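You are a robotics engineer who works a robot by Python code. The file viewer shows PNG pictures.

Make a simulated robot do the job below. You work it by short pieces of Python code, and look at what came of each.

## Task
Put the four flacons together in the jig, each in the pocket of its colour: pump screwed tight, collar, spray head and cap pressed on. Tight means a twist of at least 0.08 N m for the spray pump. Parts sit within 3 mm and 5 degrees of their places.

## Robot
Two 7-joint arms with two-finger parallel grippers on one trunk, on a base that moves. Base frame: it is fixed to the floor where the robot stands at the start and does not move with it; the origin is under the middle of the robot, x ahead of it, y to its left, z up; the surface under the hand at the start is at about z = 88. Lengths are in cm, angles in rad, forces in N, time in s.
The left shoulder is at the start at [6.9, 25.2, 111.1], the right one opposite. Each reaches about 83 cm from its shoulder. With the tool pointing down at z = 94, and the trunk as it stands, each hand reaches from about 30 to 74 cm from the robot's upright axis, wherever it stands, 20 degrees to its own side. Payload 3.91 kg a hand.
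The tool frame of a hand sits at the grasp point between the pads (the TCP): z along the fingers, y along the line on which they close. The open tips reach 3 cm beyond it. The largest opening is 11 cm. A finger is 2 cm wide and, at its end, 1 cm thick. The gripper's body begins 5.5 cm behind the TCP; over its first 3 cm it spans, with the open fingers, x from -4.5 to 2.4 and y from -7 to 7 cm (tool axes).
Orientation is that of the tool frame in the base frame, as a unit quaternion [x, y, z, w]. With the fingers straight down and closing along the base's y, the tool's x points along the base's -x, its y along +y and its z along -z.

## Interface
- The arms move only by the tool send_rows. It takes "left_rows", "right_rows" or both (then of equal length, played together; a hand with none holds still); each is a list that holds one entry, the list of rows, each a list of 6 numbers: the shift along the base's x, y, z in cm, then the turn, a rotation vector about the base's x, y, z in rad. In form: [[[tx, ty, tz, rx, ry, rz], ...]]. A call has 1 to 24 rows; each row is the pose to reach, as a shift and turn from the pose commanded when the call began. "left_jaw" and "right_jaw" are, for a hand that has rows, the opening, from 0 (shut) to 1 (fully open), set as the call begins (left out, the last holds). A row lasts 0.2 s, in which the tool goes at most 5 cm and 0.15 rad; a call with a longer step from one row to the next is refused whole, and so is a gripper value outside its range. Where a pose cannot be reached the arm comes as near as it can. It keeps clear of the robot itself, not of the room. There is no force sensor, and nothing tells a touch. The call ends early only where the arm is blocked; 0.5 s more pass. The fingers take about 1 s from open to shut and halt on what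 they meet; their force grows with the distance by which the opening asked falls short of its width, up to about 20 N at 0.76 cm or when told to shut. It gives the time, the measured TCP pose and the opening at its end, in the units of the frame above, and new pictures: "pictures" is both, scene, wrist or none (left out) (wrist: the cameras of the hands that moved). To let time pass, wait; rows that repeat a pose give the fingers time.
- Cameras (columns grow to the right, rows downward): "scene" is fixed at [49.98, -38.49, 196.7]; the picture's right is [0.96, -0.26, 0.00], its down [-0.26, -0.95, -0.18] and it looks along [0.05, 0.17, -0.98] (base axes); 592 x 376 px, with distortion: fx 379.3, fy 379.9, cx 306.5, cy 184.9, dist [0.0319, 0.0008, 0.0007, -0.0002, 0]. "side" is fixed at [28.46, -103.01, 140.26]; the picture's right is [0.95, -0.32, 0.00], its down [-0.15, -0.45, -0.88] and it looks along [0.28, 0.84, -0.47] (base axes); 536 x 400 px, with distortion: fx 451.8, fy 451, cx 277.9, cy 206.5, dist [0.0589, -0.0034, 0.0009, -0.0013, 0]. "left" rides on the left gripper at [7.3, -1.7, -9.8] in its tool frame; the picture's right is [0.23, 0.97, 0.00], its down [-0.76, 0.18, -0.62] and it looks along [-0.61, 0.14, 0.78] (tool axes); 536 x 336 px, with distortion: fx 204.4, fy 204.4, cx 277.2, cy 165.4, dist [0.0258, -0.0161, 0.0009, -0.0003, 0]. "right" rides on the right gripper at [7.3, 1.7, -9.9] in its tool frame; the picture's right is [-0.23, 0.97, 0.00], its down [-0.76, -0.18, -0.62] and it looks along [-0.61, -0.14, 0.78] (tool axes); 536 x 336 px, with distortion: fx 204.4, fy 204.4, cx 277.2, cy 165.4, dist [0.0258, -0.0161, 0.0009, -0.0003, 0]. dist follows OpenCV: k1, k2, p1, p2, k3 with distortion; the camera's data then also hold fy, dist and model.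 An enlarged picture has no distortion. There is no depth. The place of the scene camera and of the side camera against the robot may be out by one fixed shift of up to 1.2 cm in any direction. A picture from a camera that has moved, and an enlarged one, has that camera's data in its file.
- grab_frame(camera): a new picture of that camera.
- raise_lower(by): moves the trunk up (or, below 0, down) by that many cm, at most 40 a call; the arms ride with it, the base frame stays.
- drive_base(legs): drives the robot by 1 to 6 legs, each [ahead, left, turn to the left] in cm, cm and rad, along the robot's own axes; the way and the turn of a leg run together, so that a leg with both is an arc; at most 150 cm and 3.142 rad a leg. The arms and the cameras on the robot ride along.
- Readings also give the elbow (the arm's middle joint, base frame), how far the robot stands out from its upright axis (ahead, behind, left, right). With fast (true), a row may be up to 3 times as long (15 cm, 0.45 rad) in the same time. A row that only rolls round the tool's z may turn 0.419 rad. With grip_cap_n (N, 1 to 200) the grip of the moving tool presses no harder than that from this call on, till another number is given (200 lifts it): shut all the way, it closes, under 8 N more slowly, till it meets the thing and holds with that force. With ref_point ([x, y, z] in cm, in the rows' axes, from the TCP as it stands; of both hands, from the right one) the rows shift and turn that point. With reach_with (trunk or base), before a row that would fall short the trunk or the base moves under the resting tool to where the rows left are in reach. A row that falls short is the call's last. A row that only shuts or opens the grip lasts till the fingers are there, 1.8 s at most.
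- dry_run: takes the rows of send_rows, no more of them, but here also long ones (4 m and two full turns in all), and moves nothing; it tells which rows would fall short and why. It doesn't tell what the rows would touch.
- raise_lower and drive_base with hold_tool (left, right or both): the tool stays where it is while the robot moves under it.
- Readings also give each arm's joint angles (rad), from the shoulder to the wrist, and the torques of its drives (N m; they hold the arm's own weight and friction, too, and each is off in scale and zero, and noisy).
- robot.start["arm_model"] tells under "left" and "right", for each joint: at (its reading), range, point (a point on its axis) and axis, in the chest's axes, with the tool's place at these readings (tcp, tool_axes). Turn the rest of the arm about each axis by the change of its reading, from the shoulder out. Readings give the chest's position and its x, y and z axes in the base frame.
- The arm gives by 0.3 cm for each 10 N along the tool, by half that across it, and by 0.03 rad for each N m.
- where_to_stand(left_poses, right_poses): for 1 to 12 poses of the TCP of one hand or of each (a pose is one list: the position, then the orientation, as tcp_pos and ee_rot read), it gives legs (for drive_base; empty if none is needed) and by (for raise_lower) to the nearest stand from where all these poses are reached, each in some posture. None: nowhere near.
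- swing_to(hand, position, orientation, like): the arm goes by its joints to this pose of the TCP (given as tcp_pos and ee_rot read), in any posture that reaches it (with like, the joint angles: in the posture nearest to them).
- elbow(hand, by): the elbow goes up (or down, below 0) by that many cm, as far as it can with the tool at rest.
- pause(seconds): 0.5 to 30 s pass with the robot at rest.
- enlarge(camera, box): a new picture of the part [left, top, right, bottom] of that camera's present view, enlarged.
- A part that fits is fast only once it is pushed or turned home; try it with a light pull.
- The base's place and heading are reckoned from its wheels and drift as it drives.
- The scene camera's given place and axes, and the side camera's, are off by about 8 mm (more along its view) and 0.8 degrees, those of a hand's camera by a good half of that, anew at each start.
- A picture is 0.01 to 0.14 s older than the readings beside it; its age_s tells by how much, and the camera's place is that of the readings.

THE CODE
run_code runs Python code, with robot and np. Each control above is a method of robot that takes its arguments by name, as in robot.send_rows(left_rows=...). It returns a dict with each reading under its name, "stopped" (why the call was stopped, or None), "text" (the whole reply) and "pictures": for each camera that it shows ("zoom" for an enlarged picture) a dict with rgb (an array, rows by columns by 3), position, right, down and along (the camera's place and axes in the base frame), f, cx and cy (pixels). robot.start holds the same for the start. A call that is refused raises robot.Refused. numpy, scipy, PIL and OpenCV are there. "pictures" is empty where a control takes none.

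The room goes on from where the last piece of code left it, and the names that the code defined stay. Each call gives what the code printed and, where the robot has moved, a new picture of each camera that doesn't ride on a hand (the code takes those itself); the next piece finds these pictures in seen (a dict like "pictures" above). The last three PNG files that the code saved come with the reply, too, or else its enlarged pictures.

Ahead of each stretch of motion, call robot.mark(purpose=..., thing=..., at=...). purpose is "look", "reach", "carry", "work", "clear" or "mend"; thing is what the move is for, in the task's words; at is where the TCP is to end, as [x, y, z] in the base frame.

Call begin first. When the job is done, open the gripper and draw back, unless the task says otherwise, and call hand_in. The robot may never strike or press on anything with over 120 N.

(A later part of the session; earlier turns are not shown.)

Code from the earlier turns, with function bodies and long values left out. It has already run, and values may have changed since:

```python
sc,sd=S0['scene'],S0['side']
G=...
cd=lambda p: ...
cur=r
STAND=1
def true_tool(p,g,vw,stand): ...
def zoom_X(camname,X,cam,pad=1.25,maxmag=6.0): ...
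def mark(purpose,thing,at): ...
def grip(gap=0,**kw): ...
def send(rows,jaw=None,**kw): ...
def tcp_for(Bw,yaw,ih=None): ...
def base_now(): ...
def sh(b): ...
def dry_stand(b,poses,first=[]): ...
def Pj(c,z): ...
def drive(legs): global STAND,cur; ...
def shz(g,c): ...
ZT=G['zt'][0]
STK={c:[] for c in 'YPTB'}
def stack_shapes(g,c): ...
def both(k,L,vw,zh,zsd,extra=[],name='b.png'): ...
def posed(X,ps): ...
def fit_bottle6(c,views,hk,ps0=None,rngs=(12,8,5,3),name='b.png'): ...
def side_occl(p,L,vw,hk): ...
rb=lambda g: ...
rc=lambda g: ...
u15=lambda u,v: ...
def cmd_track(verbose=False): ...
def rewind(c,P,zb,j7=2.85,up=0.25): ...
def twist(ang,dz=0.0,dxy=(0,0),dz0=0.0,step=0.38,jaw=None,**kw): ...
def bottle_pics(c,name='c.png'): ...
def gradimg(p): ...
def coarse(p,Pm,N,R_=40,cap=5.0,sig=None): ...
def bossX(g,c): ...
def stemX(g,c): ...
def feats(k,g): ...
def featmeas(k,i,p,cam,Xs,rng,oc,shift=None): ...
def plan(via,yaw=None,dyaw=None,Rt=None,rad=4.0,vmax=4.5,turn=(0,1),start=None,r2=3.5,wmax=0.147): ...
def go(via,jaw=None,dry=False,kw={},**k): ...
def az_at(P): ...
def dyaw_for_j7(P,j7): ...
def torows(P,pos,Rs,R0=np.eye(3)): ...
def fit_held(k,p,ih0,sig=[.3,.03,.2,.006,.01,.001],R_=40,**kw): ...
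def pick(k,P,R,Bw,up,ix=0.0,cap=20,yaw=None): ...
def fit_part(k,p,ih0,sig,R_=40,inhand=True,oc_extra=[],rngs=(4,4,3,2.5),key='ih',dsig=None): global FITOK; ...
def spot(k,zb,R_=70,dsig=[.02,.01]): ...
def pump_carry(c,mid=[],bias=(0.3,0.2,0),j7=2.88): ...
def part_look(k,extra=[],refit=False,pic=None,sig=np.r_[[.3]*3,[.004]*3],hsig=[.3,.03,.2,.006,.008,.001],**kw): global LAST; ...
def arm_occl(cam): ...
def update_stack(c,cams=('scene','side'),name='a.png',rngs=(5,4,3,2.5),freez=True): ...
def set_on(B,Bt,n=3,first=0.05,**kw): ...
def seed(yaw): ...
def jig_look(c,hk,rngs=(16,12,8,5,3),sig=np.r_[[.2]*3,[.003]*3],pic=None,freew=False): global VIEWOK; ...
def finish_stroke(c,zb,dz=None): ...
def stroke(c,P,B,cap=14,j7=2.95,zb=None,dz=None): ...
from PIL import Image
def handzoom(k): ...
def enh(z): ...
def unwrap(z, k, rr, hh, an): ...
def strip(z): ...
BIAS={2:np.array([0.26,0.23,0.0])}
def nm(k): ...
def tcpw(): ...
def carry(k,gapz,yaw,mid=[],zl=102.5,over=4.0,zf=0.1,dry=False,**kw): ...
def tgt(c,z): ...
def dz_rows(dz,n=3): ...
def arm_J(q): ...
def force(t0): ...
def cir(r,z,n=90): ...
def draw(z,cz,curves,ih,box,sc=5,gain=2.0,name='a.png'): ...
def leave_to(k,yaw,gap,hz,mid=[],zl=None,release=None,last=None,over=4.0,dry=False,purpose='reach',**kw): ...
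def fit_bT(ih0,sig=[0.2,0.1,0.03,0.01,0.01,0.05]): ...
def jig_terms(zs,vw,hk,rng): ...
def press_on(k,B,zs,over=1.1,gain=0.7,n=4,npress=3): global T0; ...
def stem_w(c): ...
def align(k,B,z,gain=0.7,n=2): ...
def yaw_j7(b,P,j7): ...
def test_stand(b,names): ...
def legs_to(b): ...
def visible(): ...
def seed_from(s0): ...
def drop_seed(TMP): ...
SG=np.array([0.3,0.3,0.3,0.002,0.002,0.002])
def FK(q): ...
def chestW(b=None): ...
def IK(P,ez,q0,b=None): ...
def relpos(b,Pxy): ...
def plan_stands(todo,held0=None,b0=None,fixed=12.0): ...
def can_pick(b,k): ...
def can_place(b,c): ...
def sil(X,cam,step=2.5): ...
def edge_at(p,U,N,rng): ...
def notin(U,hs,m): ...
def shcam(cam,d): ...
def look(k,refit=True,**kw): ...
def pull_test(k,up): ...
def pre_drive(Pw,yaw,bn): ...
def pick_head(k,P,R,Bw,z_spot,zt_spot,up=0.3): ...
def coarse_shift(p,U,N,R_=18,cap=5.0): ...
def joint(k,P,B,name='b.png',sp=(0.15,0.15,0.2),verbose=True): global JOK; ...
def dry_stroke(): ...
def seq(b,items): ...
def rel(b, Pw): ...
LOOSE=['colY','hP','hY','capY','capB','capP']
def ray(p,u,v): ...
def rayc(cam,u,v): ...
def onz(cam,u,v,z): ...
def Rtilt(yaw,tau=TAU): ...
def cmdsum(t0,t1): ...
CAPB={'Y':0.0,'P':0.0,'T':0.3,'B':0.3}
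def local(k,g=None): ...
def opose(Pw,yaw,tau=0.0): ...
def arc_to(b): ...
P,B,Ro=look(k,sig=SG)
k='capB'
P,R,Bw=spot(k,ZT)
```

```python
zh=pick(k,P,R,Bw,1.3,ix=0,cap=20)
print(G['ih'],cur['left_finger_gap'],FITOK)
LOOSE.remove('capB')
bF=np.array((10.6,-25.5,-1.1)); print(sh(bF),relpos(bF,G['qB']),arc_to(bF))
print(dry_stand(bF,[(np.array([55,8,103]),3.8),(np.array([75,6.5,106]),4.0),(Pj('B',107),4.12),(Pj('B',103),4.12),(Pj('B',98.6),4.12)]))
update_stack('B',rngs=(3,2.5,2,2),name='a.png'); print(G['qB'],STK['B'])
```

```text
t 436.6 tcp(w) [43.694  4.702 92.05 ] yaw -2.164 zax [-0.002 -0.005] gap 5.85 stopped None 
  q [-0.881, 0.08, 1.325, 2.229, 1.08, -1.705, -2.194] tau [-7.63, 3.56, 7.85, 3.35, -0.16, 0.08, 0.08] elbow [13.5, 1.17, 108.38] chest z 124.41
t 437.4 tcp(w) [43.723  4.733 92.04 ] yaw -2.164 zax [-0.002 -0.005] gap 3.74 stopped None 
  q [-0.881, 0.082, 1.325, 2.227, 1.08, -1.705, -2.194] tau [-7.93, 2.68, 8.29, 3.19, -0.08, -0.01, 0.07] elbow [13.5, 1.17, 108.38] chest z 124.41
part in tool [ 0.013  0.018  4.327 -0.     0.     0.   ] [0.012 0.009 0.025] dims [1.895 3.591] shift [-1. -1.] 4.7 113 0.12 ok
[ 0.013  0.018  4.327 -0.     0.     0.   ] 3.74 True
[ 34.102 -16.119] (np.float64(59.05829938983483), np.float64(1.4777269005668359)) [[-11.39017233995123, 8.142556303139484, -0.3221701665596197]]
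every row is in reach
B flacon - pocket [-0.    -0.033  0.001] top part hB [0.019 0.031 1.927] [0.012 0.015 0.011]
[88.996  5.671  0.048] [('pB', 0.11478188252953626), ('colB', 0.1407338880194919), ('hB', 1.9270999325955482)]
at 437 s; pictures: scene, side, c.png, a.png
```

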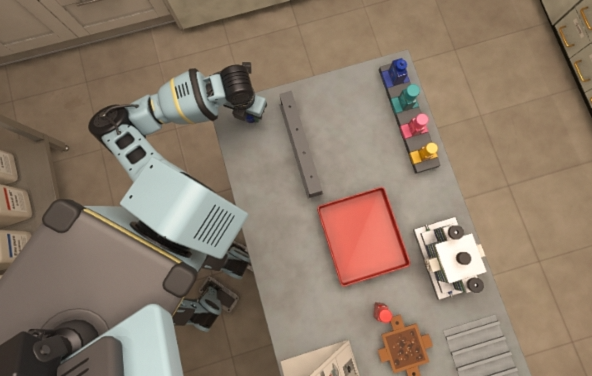

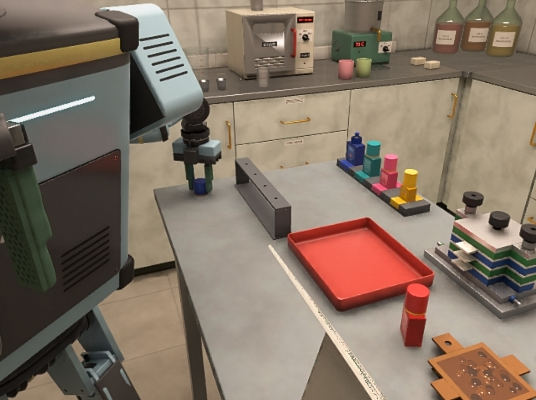

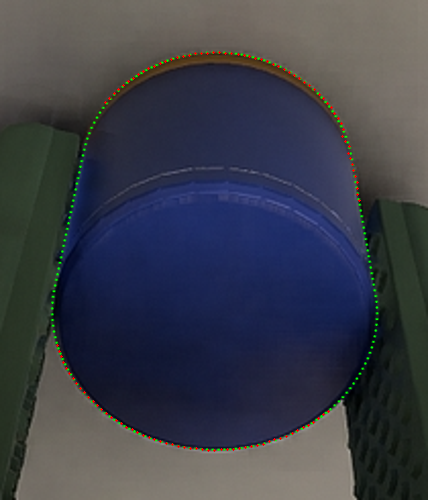

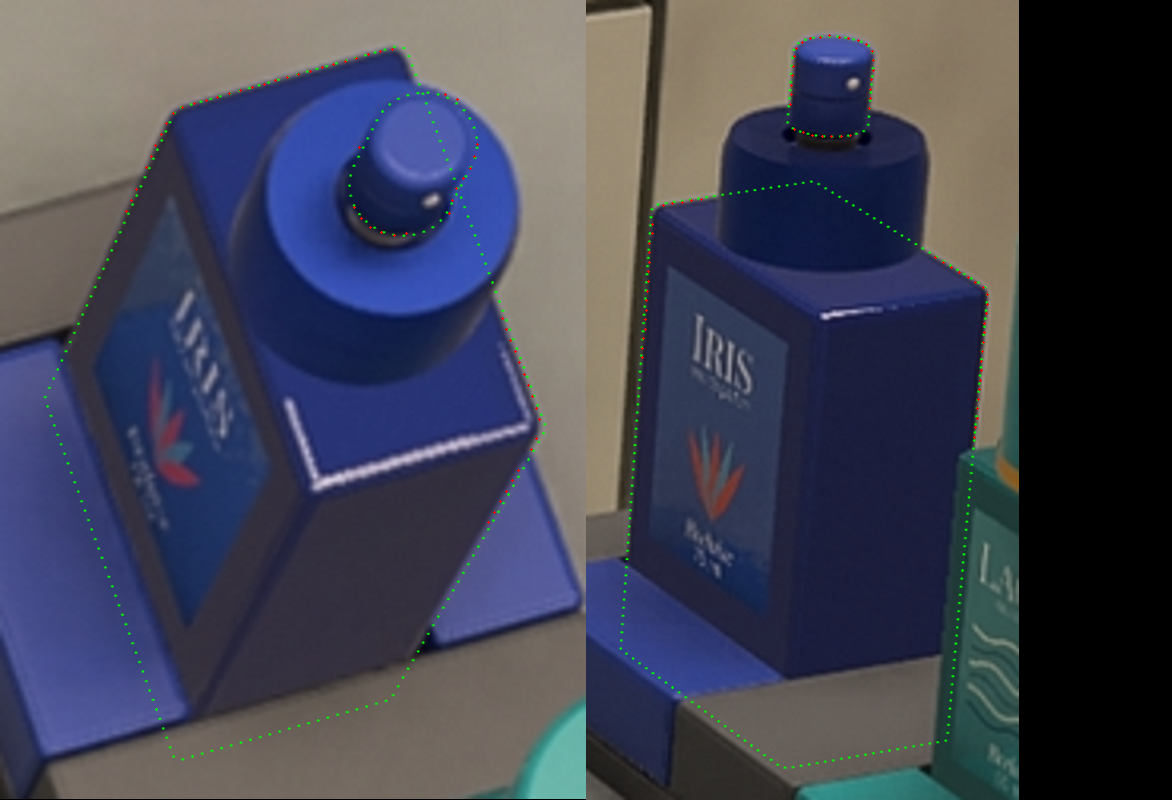

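```python
c='B'; q=G['qB']
Hp,yp=pre_drive([70,6.5,106.0],4.0,bF); print(Hp,yp)
P0=tcpw(); via=[[P0[0]+0.5,P0[1],104.0],list(Hp)]
go(via,yaw=yp,dry=True,turn=(0.2,1))
mark('carry',nm(k),list(Pj('B',100.1)))
go(via,yaw=yp,turn=(0.2,1))
drive(arc_to(bF))
print(base_now(),tcpw(),cur['left_finger_gap'])
visible()
```

```text
[ 56.969   9.721 106.   ] 4.322170166559619
9 rows: every row is in reach
t 439.5 tcp(w) [ 57.32    9.687 106.2  ] yaw -1.967 zax [ 0.002 -0.003] gap 3.74 stopped None 
  q [-1.009, 0.611, 1.639, 1.876, 1.374, -1.906, -1.885] tau [-5.9, 4.0, 10.34, 2.24, -0.09, 0.03, 0.05] elbow [27.92, 8.54, 115.5] chest z 124.47
t 441.5 tcp(w) [ 70.37   5.73 106.  ] yaw -2.297 zax [ 0.002 -0.004] gap 3.74 stopped None 
  q [-1.009, 0.611, 1.639, 1.878, 1.374, -1.906, -1.885] tau [-5.89, 4.44, 9.83, 2.61, -0.15, -0.09, 0.13] elbow [43.06, 14.26, 115.71] chest z 124.48
[10.1, -25.85, -1.128] None
[ 10.551 -25.711  -1.111] [ 70.37   5.73 106.  ] 3.74
at 442 s; pictures: scene, side, a.png
```

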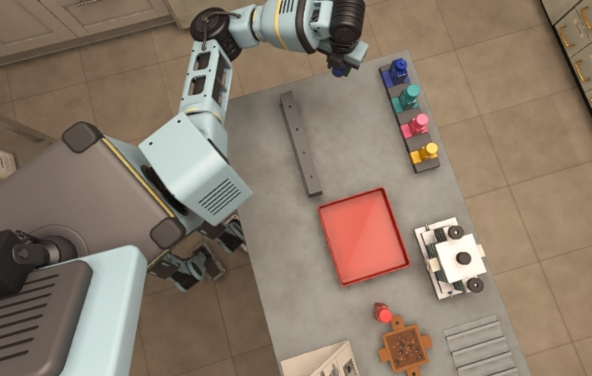

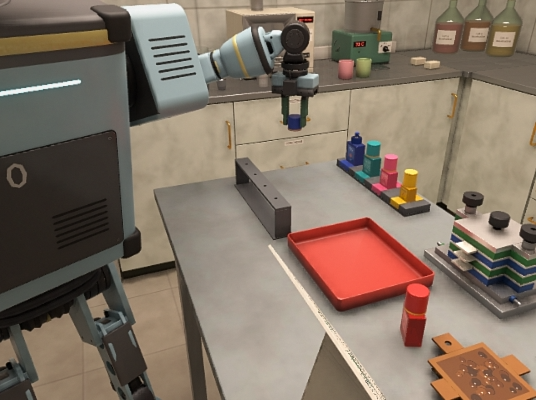

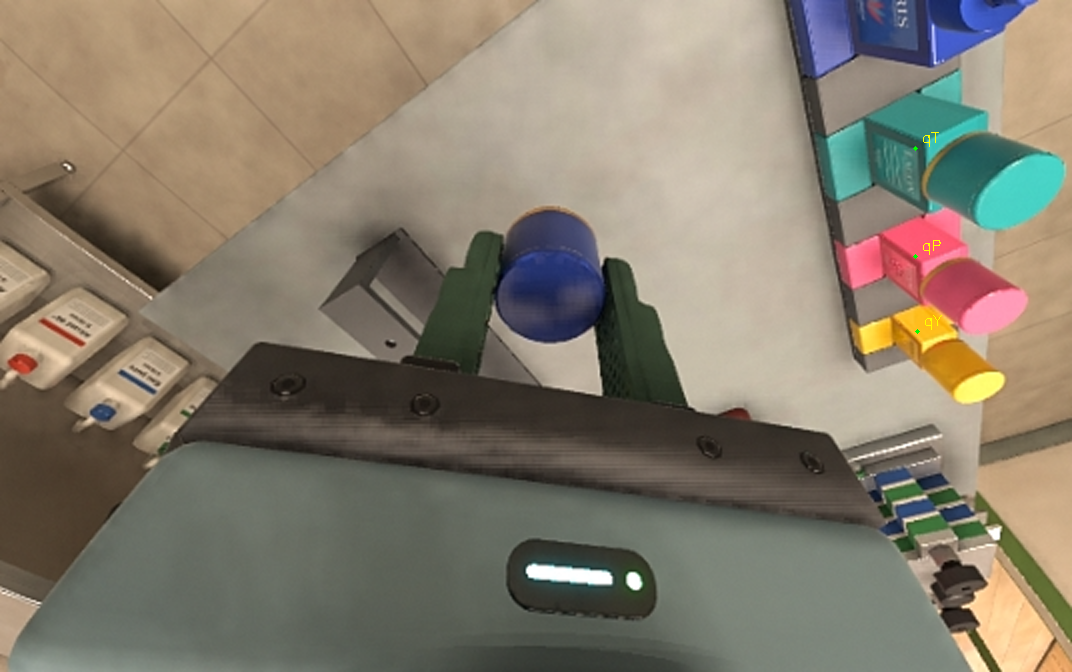

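```python
vw,L,zs,T=jig_look('T',k,sig=np.r_[[.6]*3,[.006]*3],pic='a.png')
Ptrue,Rtrue=true_tool(L,G,vw,STAND); print(Ptrue-tcpw(),VIEWOK)
```

```text
v183 [-0.29  -0.018 -0.104 -0.     0.002 -0.008] seed [0. 0. 0.] inliers 195 189 ok [('jlT', 63, 0.09), ('jrT', 17, 0.18), ('jlP', 54, 0.2), ('jrP', 17, 0.13), ('jlY', 43, 0.23), ('qY', 62, 0.43), ('qP', 53, 1.48), ('qT', 72, 0.35)]
[-0.12   0.22   0.268] True
at 442 s; pictures: a.png
```

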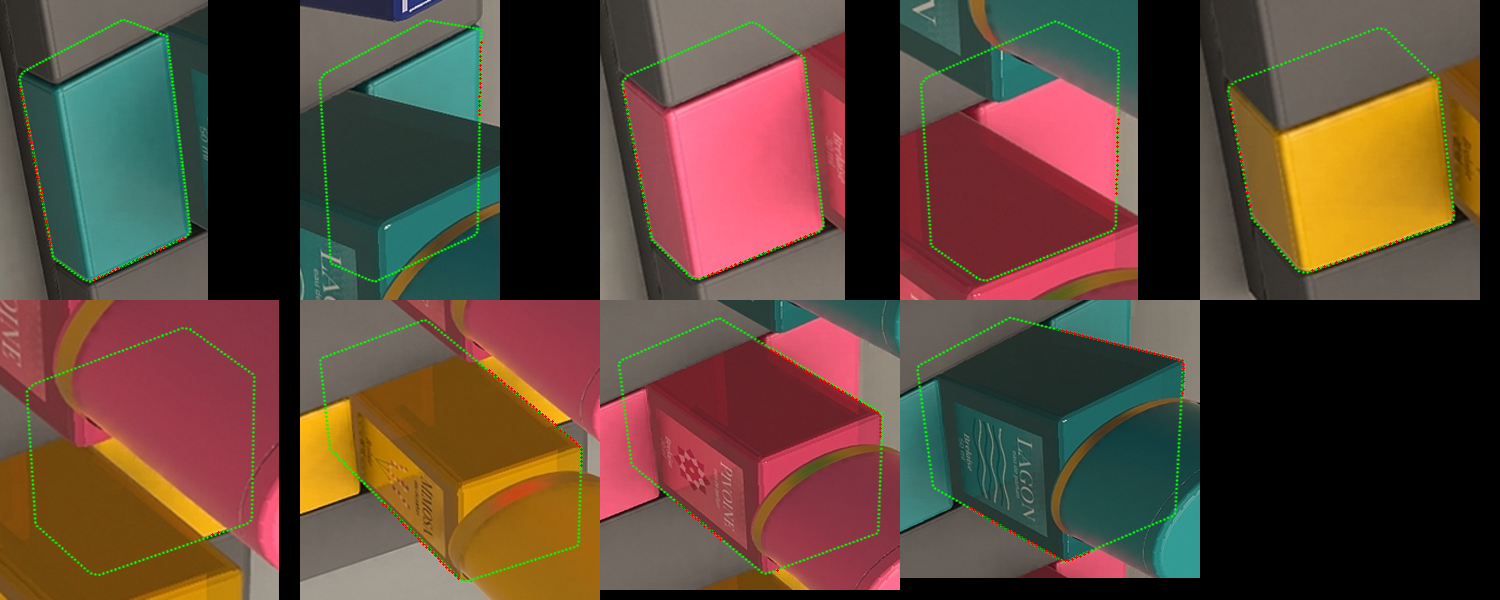

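```python
BIAS[8]=np.array([0.0,0.25,0.0]); gapz=2.4
Pt=tcp_for(np.array([q[0],q[1],shz(G,c)+gapz]),4.12)-BIAS[8]; P0=tcpw()
via=[[Pt[0],Pt[1],107.0],list(Pt)]; print(np.round(via,2))
go(via,yaw=4.12,dry=True,rad=2.5,vmax=3.8)
print(np.round(plan(via,yaw=4.12,rad=2.5,vmax=3.8)[1],2))
go(via,yaw=4.12,rad=2.5,vmax=3.8)
P,B,Ro=look(k,sig=SG); print('true - reading',P-tcpw())
```

```text
[[ 88.97   5.42 107.  ]
 [ 88.97   5.42 102.38]]
9 rows: every row is in reach
[[ 71.62   5.71 106.07]
 [ 74.65   5.66 106.23]
 [ 78.22   5.6  106.42]
 [ 81.78   5.54 106.61]
 [ 85.35   5.48 106.81]
 [ 88.63   5.43 105.99]
 [ 88.97   5.42 103.79]
 [ 88.97   5.42 102.68]
 [ 88.97   5.42 102.38]]
t 443.6 tcp(w) [ 89.157   5.453 102.64 ] yaw -2.161 zax [ 0.003 -0.005] gap 3.74 stopped None 
  q [-0.81, 1.155, 1.389, 0.986, 1.211, -1.716, -2.061] tau [-1.62, 9.78, 8.02, 3.02, -0.04, -0.05, 0.12] elbow [58.4, 4.69, 118.12] chest z 124.53
v184 [-0.125 -0.202 -0.28  -0.001 -0.002 -0.011] seed [-0.279 -0.018 -0.1  ] inliers 123 120 ok [('jlB', 33, 0.15), ('jrB', 58, 0.1), ('jrT', 32, 0.05), ('qB', 29, 0.33)]
part in tool [0.012 0.015 4.327 0.    0.001 0.   ] [0.012 0.008 0.03 ] dims [1.895 3.591] shift [-1.  0.] 4.5 122 0.17 ok
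tool [ 88.998   5.748 102.651] yaw -2.1561 | part bottom [88.986  5.745 98.324] axis [0.006 0.   ] yaw -2.1561 | target - part [ 0.009 -0.074]
bottom above shoulder 2.672
joint: coarse [ 0. -1.] shift [-0.044 -0.056 -0.078] +- [0.007 0.005 0.009] side [0.007 0.001] [('h', 40, 0.15), ('p', 112, 0.16), ('s', 90, 0.27), ('s', 39, 0.22)] ok
   target - part [ 0.054 -0.018] bottom above shoulder 2.594
view/fit ok (np.True_, np.True_)
true - reading [-0.204  0.239 -0.067]
at 444 s; pictures: scene, side, b.png
```

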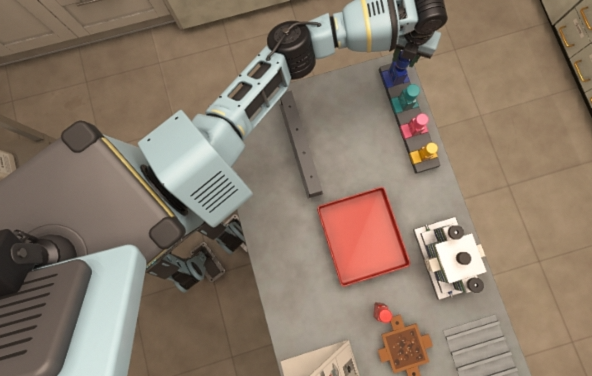

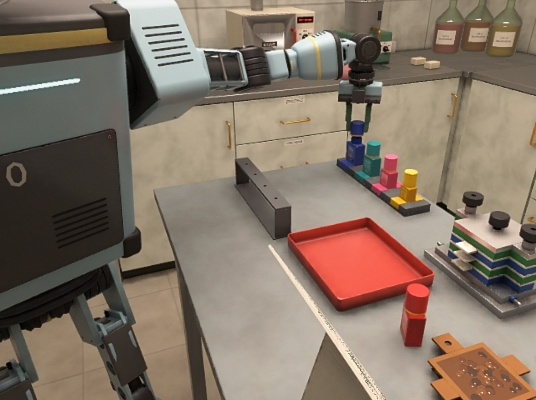

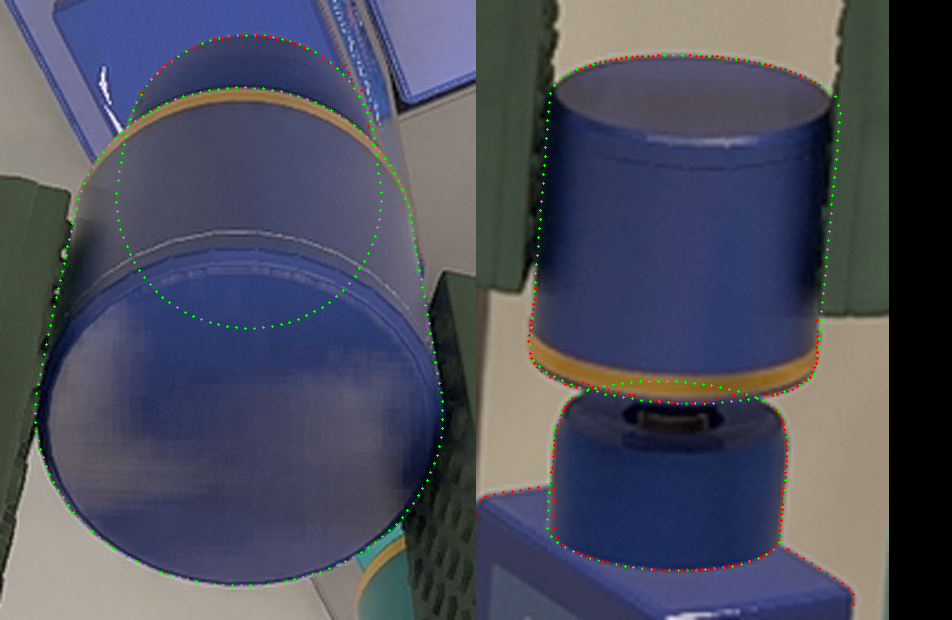

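```python
F=press_on(k,B,0.13,over=1.1,gain=0.5,n=5)
P,B,Ro=look(k,sig=SG)
```

```text
t 445.8 tcp(w) [89.168  5.413 99.9  ] yaw -2.168 zax [ 0.007 -0.001] gap 3.74 stopped None 
  q [-0.764, 1.147, 1.285, 0.962, 1.225, -1.644, -2.07] tau [-2.48, 4.77, 0.95, 1.58, 0.4, 0.07, 0.02] elbow [58.3, 4.52, 117.16] chest z 124.69
force est [-9.2  0.7 22.9] by j1,j3 8.4 27.0
v185 [-0.132 -0.285 -0.391  0.001 -0.006 -0.013] seed [-0.19  -0.125 -0.204] inliers 111 108 ok [('jlB', 22, 0.05), ('jrB', 58, 0.15), ('jlT', 19, 0.46), ('jrT', 12, 0.39), ('qT', 19, 0.15), ('qB', 13, 0.05)]
part in tool [-0.198  0.057  4.246  0.002  0.002  0.   ] [0.012 0.009 0.028] dims [1.895 3.591] shift [ 0. 10.] 4.4 106 0.44 ok
tool [89.021  5.701 99.875] yaw -2.161 | part bottom [88.943  5.527 95.629] axis [ 0.001 -0.005] yaw -2.161 | target - part [0.053 0.144]
bottom above shoulder -0.024
joint: coarse None shift [0.064 0.145 0.203] +- [0.069 0.124 0.05 ] side [-0.011 -0.009] [('h', 0, None), ('p', 108, 0.32), ('s', 0, None), ('s', 30, 0.27)] DOUBT
   target - part [-0.011 -0.001] bottom above shoulder 0.179
view/fit ok (np.True_, np.True_)
at 446 s; pictures: scene, side, b.png
```

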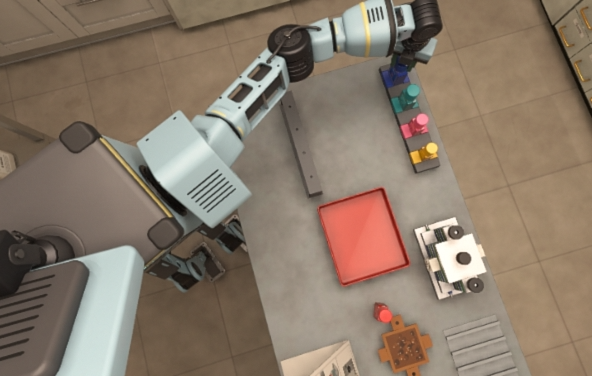

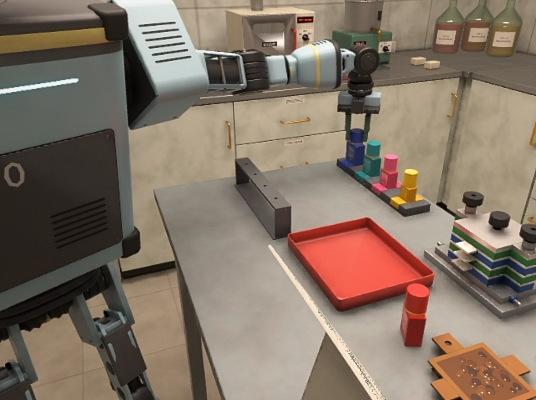

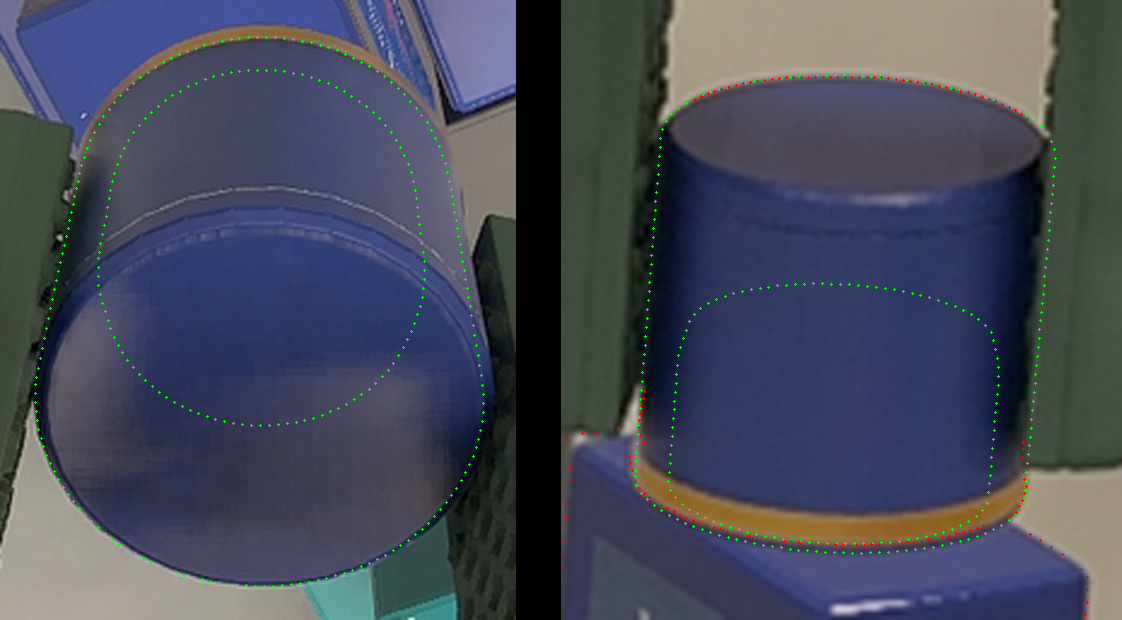

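```python
rise=pull_test(k,1.38)
```

```text
t 446.8 tcp(w) [ 89.226   5.564 100.13 ] yaw -2.166 zax [ 0.003 -0.01 ] gap 3.72 stopped None 
  q [-0.768, 1.143, 1.309, 0.965, 1.223, -1.663, -2.075] tau [-2.12, 10.29, 8.24, 2.23, -0.61, -0.26, 0.14] elbow [58.24, 4.58, 117.62] chest z 124.63
force est [ 3.2 -0.9 -2.8] by j1,j3 5.0 -0.8
tool rose 0.23
at 447 s; pictures: scene, side, c.png
```

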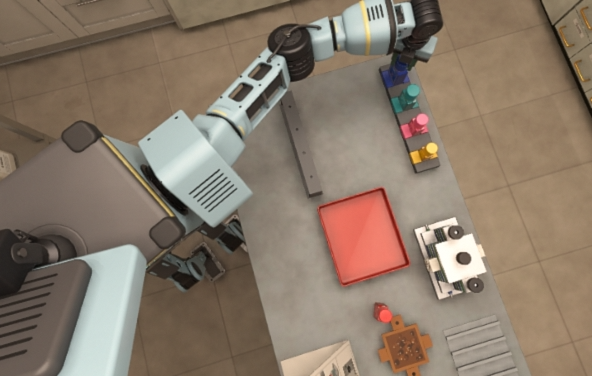

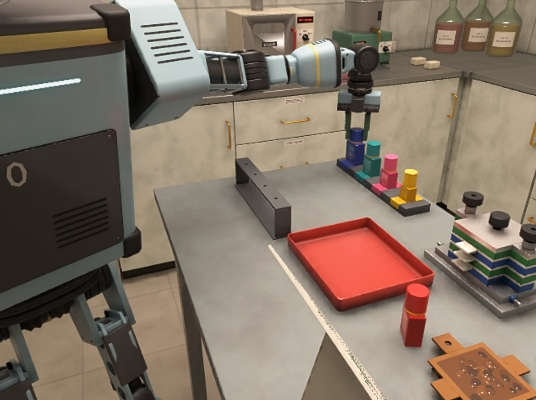

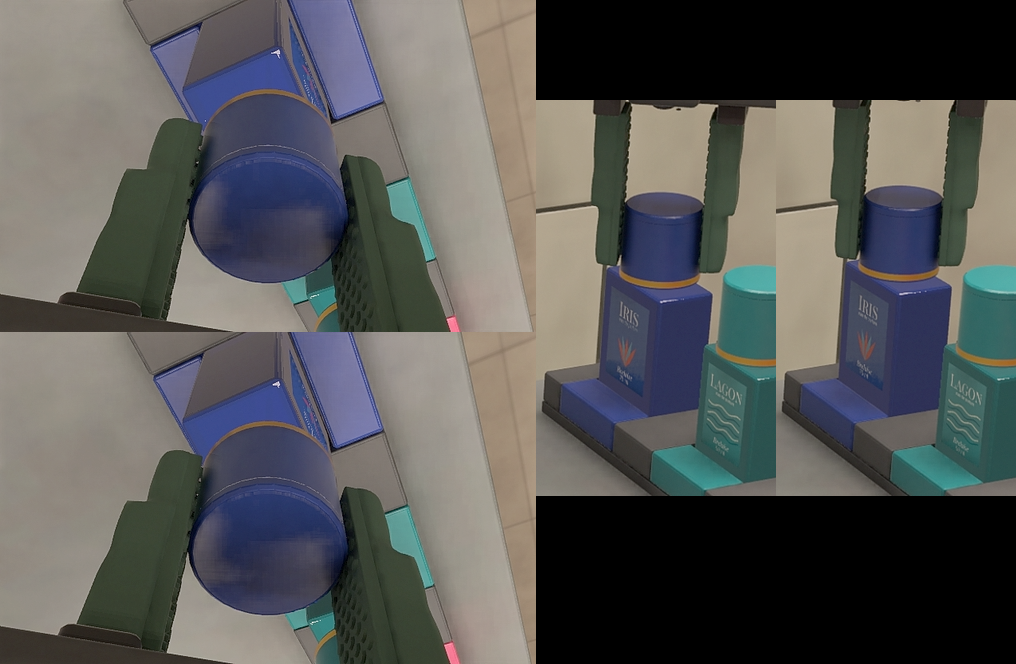

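```python
send(dz_rows(-0.33,2)); print(force(T0))
STK['B'].append(('capB',0.19))
P0=tcpw(); End=[72.0,4.0,109.0]; via=[[P0[0],P0[1],107.0],End]
go(via,dyaw=0,dry=True,rad=2.5)
g0=cur['left_finger_gap']; mark('clear',nm('capB'),End); grip(6.2); assert cur['left_finger_gap']>g0+1.5
P0=tcpw(); go([[P0[0],P0[1],107.0],End],dyaw=0,rad=2.5)
CAPB['T']=0.0
for c in 'YPTB':
    update_stack(c,rngs=(3,2.5,2,2),name='chk_%s.png'%c); print('   ',c,G['q'+c],STK[c])
ims=[Image.open('chk_%s.png'%c) for c in 'YPTB']
out=Image.new('RGB',(1600,800))
for i,im in enumerate(ims): out.paste(im.resize((800,400)),((i%2)*800,(i//2)*400))
out.save('a.png')
Xs=np.vstack([np.vstack(stack_shapes(G,c)) for c in 'YPTB'])
zq=zoom_X('side',Xs,cd(sd),pad=1.15); Image.fromarray(zq['rgb']).resize((zq['rgb'].shape[1]*2,zq['rgb'].shape[0]*2),Image.BICUBIC).save('b.png')
s0=robot.start['pictures']; out=Image.new('RGB',(1184,776))
out.paste(Image.fromarray(s0['scene']['rgb']),(0,0)); out.paste(Image.fromarray(robot.grab_frame(camera='scene')['pictures']['scene']['rgb']),(592,0))
out.paste(Image.fromarray(s0['side']['rgb']),(0,376)); out.paste(Image.fromarray(robot.grab_frame(camera='side')['pictures']['side']['rgb']),(592,376)); out.save('c.png')
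```

```text
t 447.6 tcp(w) [89.156  5.523 99.96 ] yaw -2.166 zax [ 0.002 -0.012] gap 3.72 stopped None 
  q [-0.763, 1.145, 1.299, 0.958, 1.227, -1.656, -2.077] tau [-1.95, 10.28, 7.7, 2.1, -0.75, -0.04, 0.05] elbow [58.38, 4.89, 117.28] chest z 124.63
force est [ 2.2 -2.2 -1.2] by j1,j3 3.3 1.2
[ 2.228 -2.165 -1.177]
9 rows: every row is in reach
t 448.2 tcp(w) [89.064  5.641 99.88 ] yaw -2.164 zax [ 0.006 -0.003] gap 6.22 stopped None 
  q [-0.768, 1.14, 1.302, 0.969, 1.22, -1.655, -2.072] tau [-1.92, 10.54, 7.43, 3.12, -0.2, -0.09, 0.07] elbow [57.98, 5.04, 117.06] chest z 124.63
t 450.3 tcp(w) [ 72.074   3.789 109.22 ] yaw -2.164 zax [ 0.005 -0.002] gap 6.22 stopped None 
  q [-0.963, 0.705, 1.693, 1.861, 1.368, -2.011, -1.698] tau [-4.9, 5.25, 9.52, 1.86, 0.05, -0.18, 0.04] elbow [45.75, 13.22, 114.98] chest z 124.59
Y flacon - pocket [ 0.092  0.048 -0.007] top part capY [-0.03  -0.006  0.21 ] [0.012 0.011 0.01 ]
    Y [ 90.289 -19.511   0.041] [('pY', 0.1631997081745707), ('colY', 0.19012185981056676), ('hY', 1.941036365227596), ('capY', 0.20974363453692332)]
P flacon - pocket [ 0.02   0.089 -0.004] top part capP [-0.022 -0.01   0.197] [0.013 0.013 0.012]
    P [ 89.827 -11.259   0.043] [('pP', 0.12879337463090781), ('colP', 0.1513014272374017), ('hP', 1.96), ('capP', 0.19657599718402546)]
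T flacon - pocket [0.077 0.007 0.004] top part capT [-0.005 -0.011  0.218] [0.012 0.014 0.012]
    T [89.483 -2.926  0.051] [('pT', 0.15724864744835226), ('colT', 0.1251136871142436), ('hT', 1.958159213471078), ('capT', 0.21805012242625793)]
B flacon - pocket [ 0.037 -0.092  0.031] top part capB [ 0.022 -0.004  0.226] [0.012 0.015 0.012]
    B [89.033  5.612  0.079] [('pB', 0.11478188252953626), ('colB', 0.1407338880194919), ('hB', 1.9270999325955482), ('capB', 0.22600308692226906)]
at 450 s; pictures: scene, side, a.png, b.png, c.png
```

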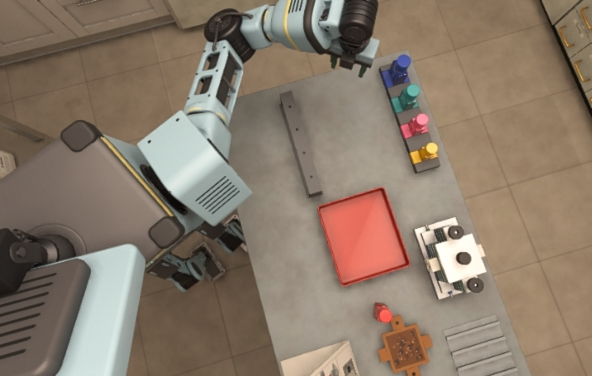

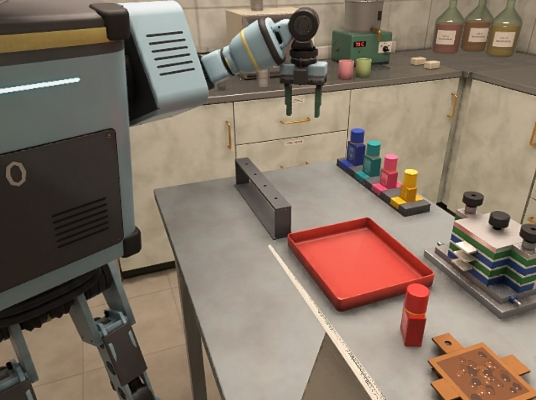

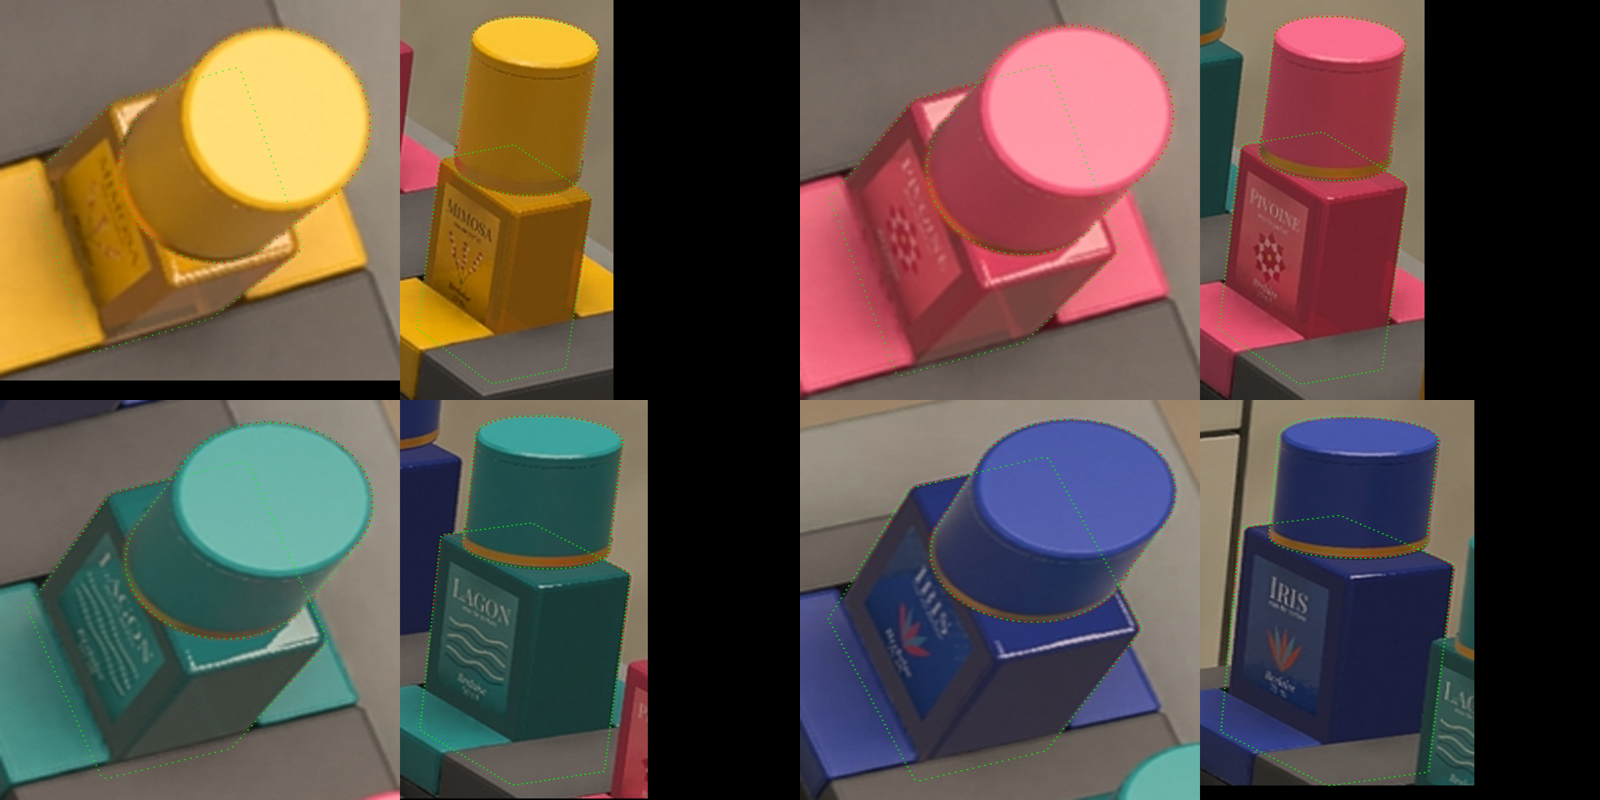

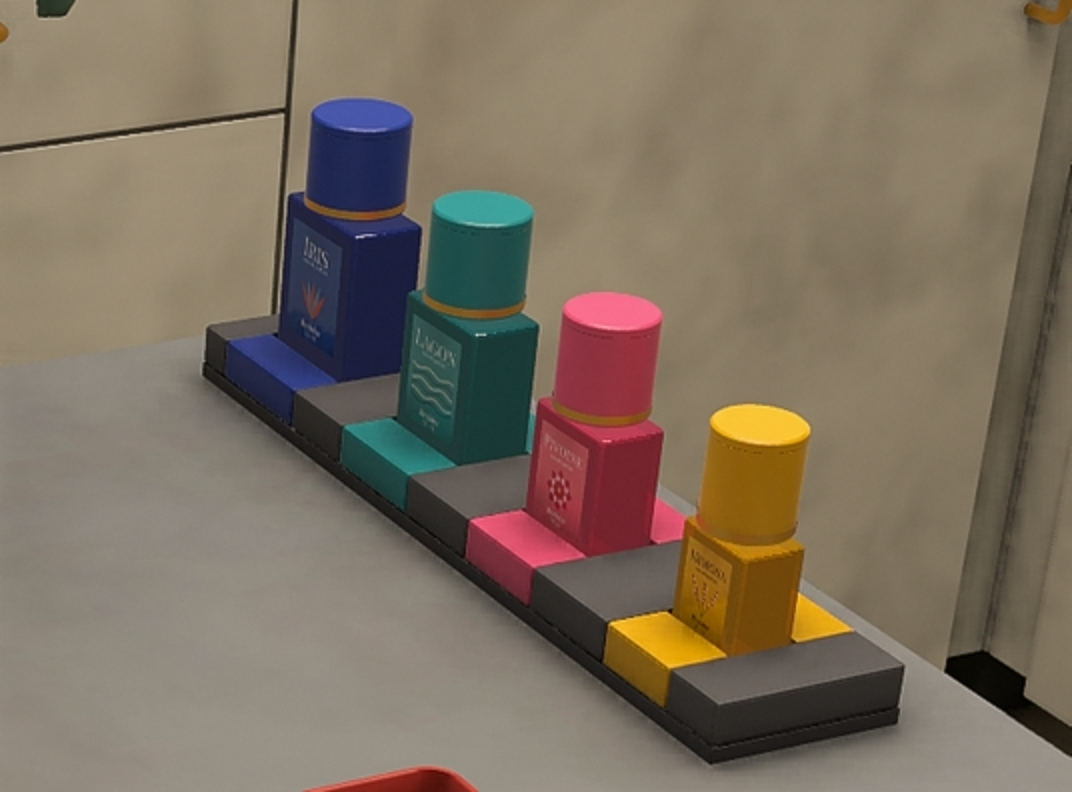

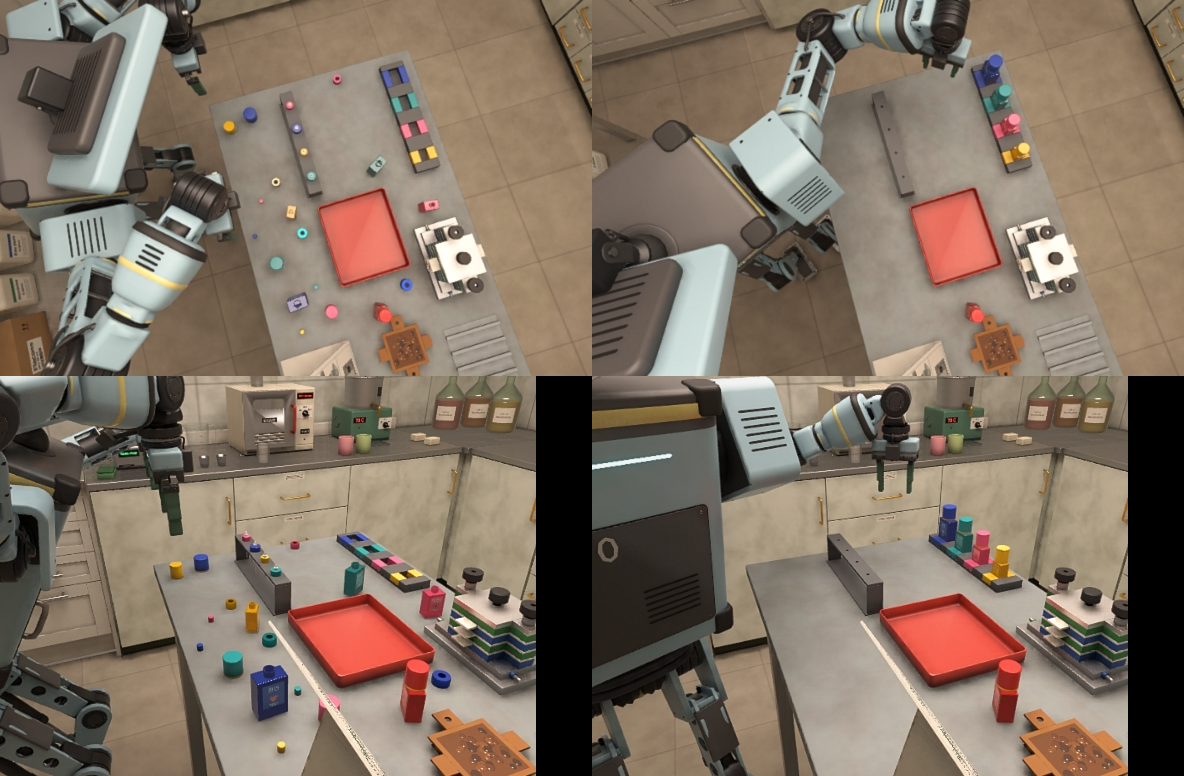

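Request:
hand_in()

```text
Handed in.
```

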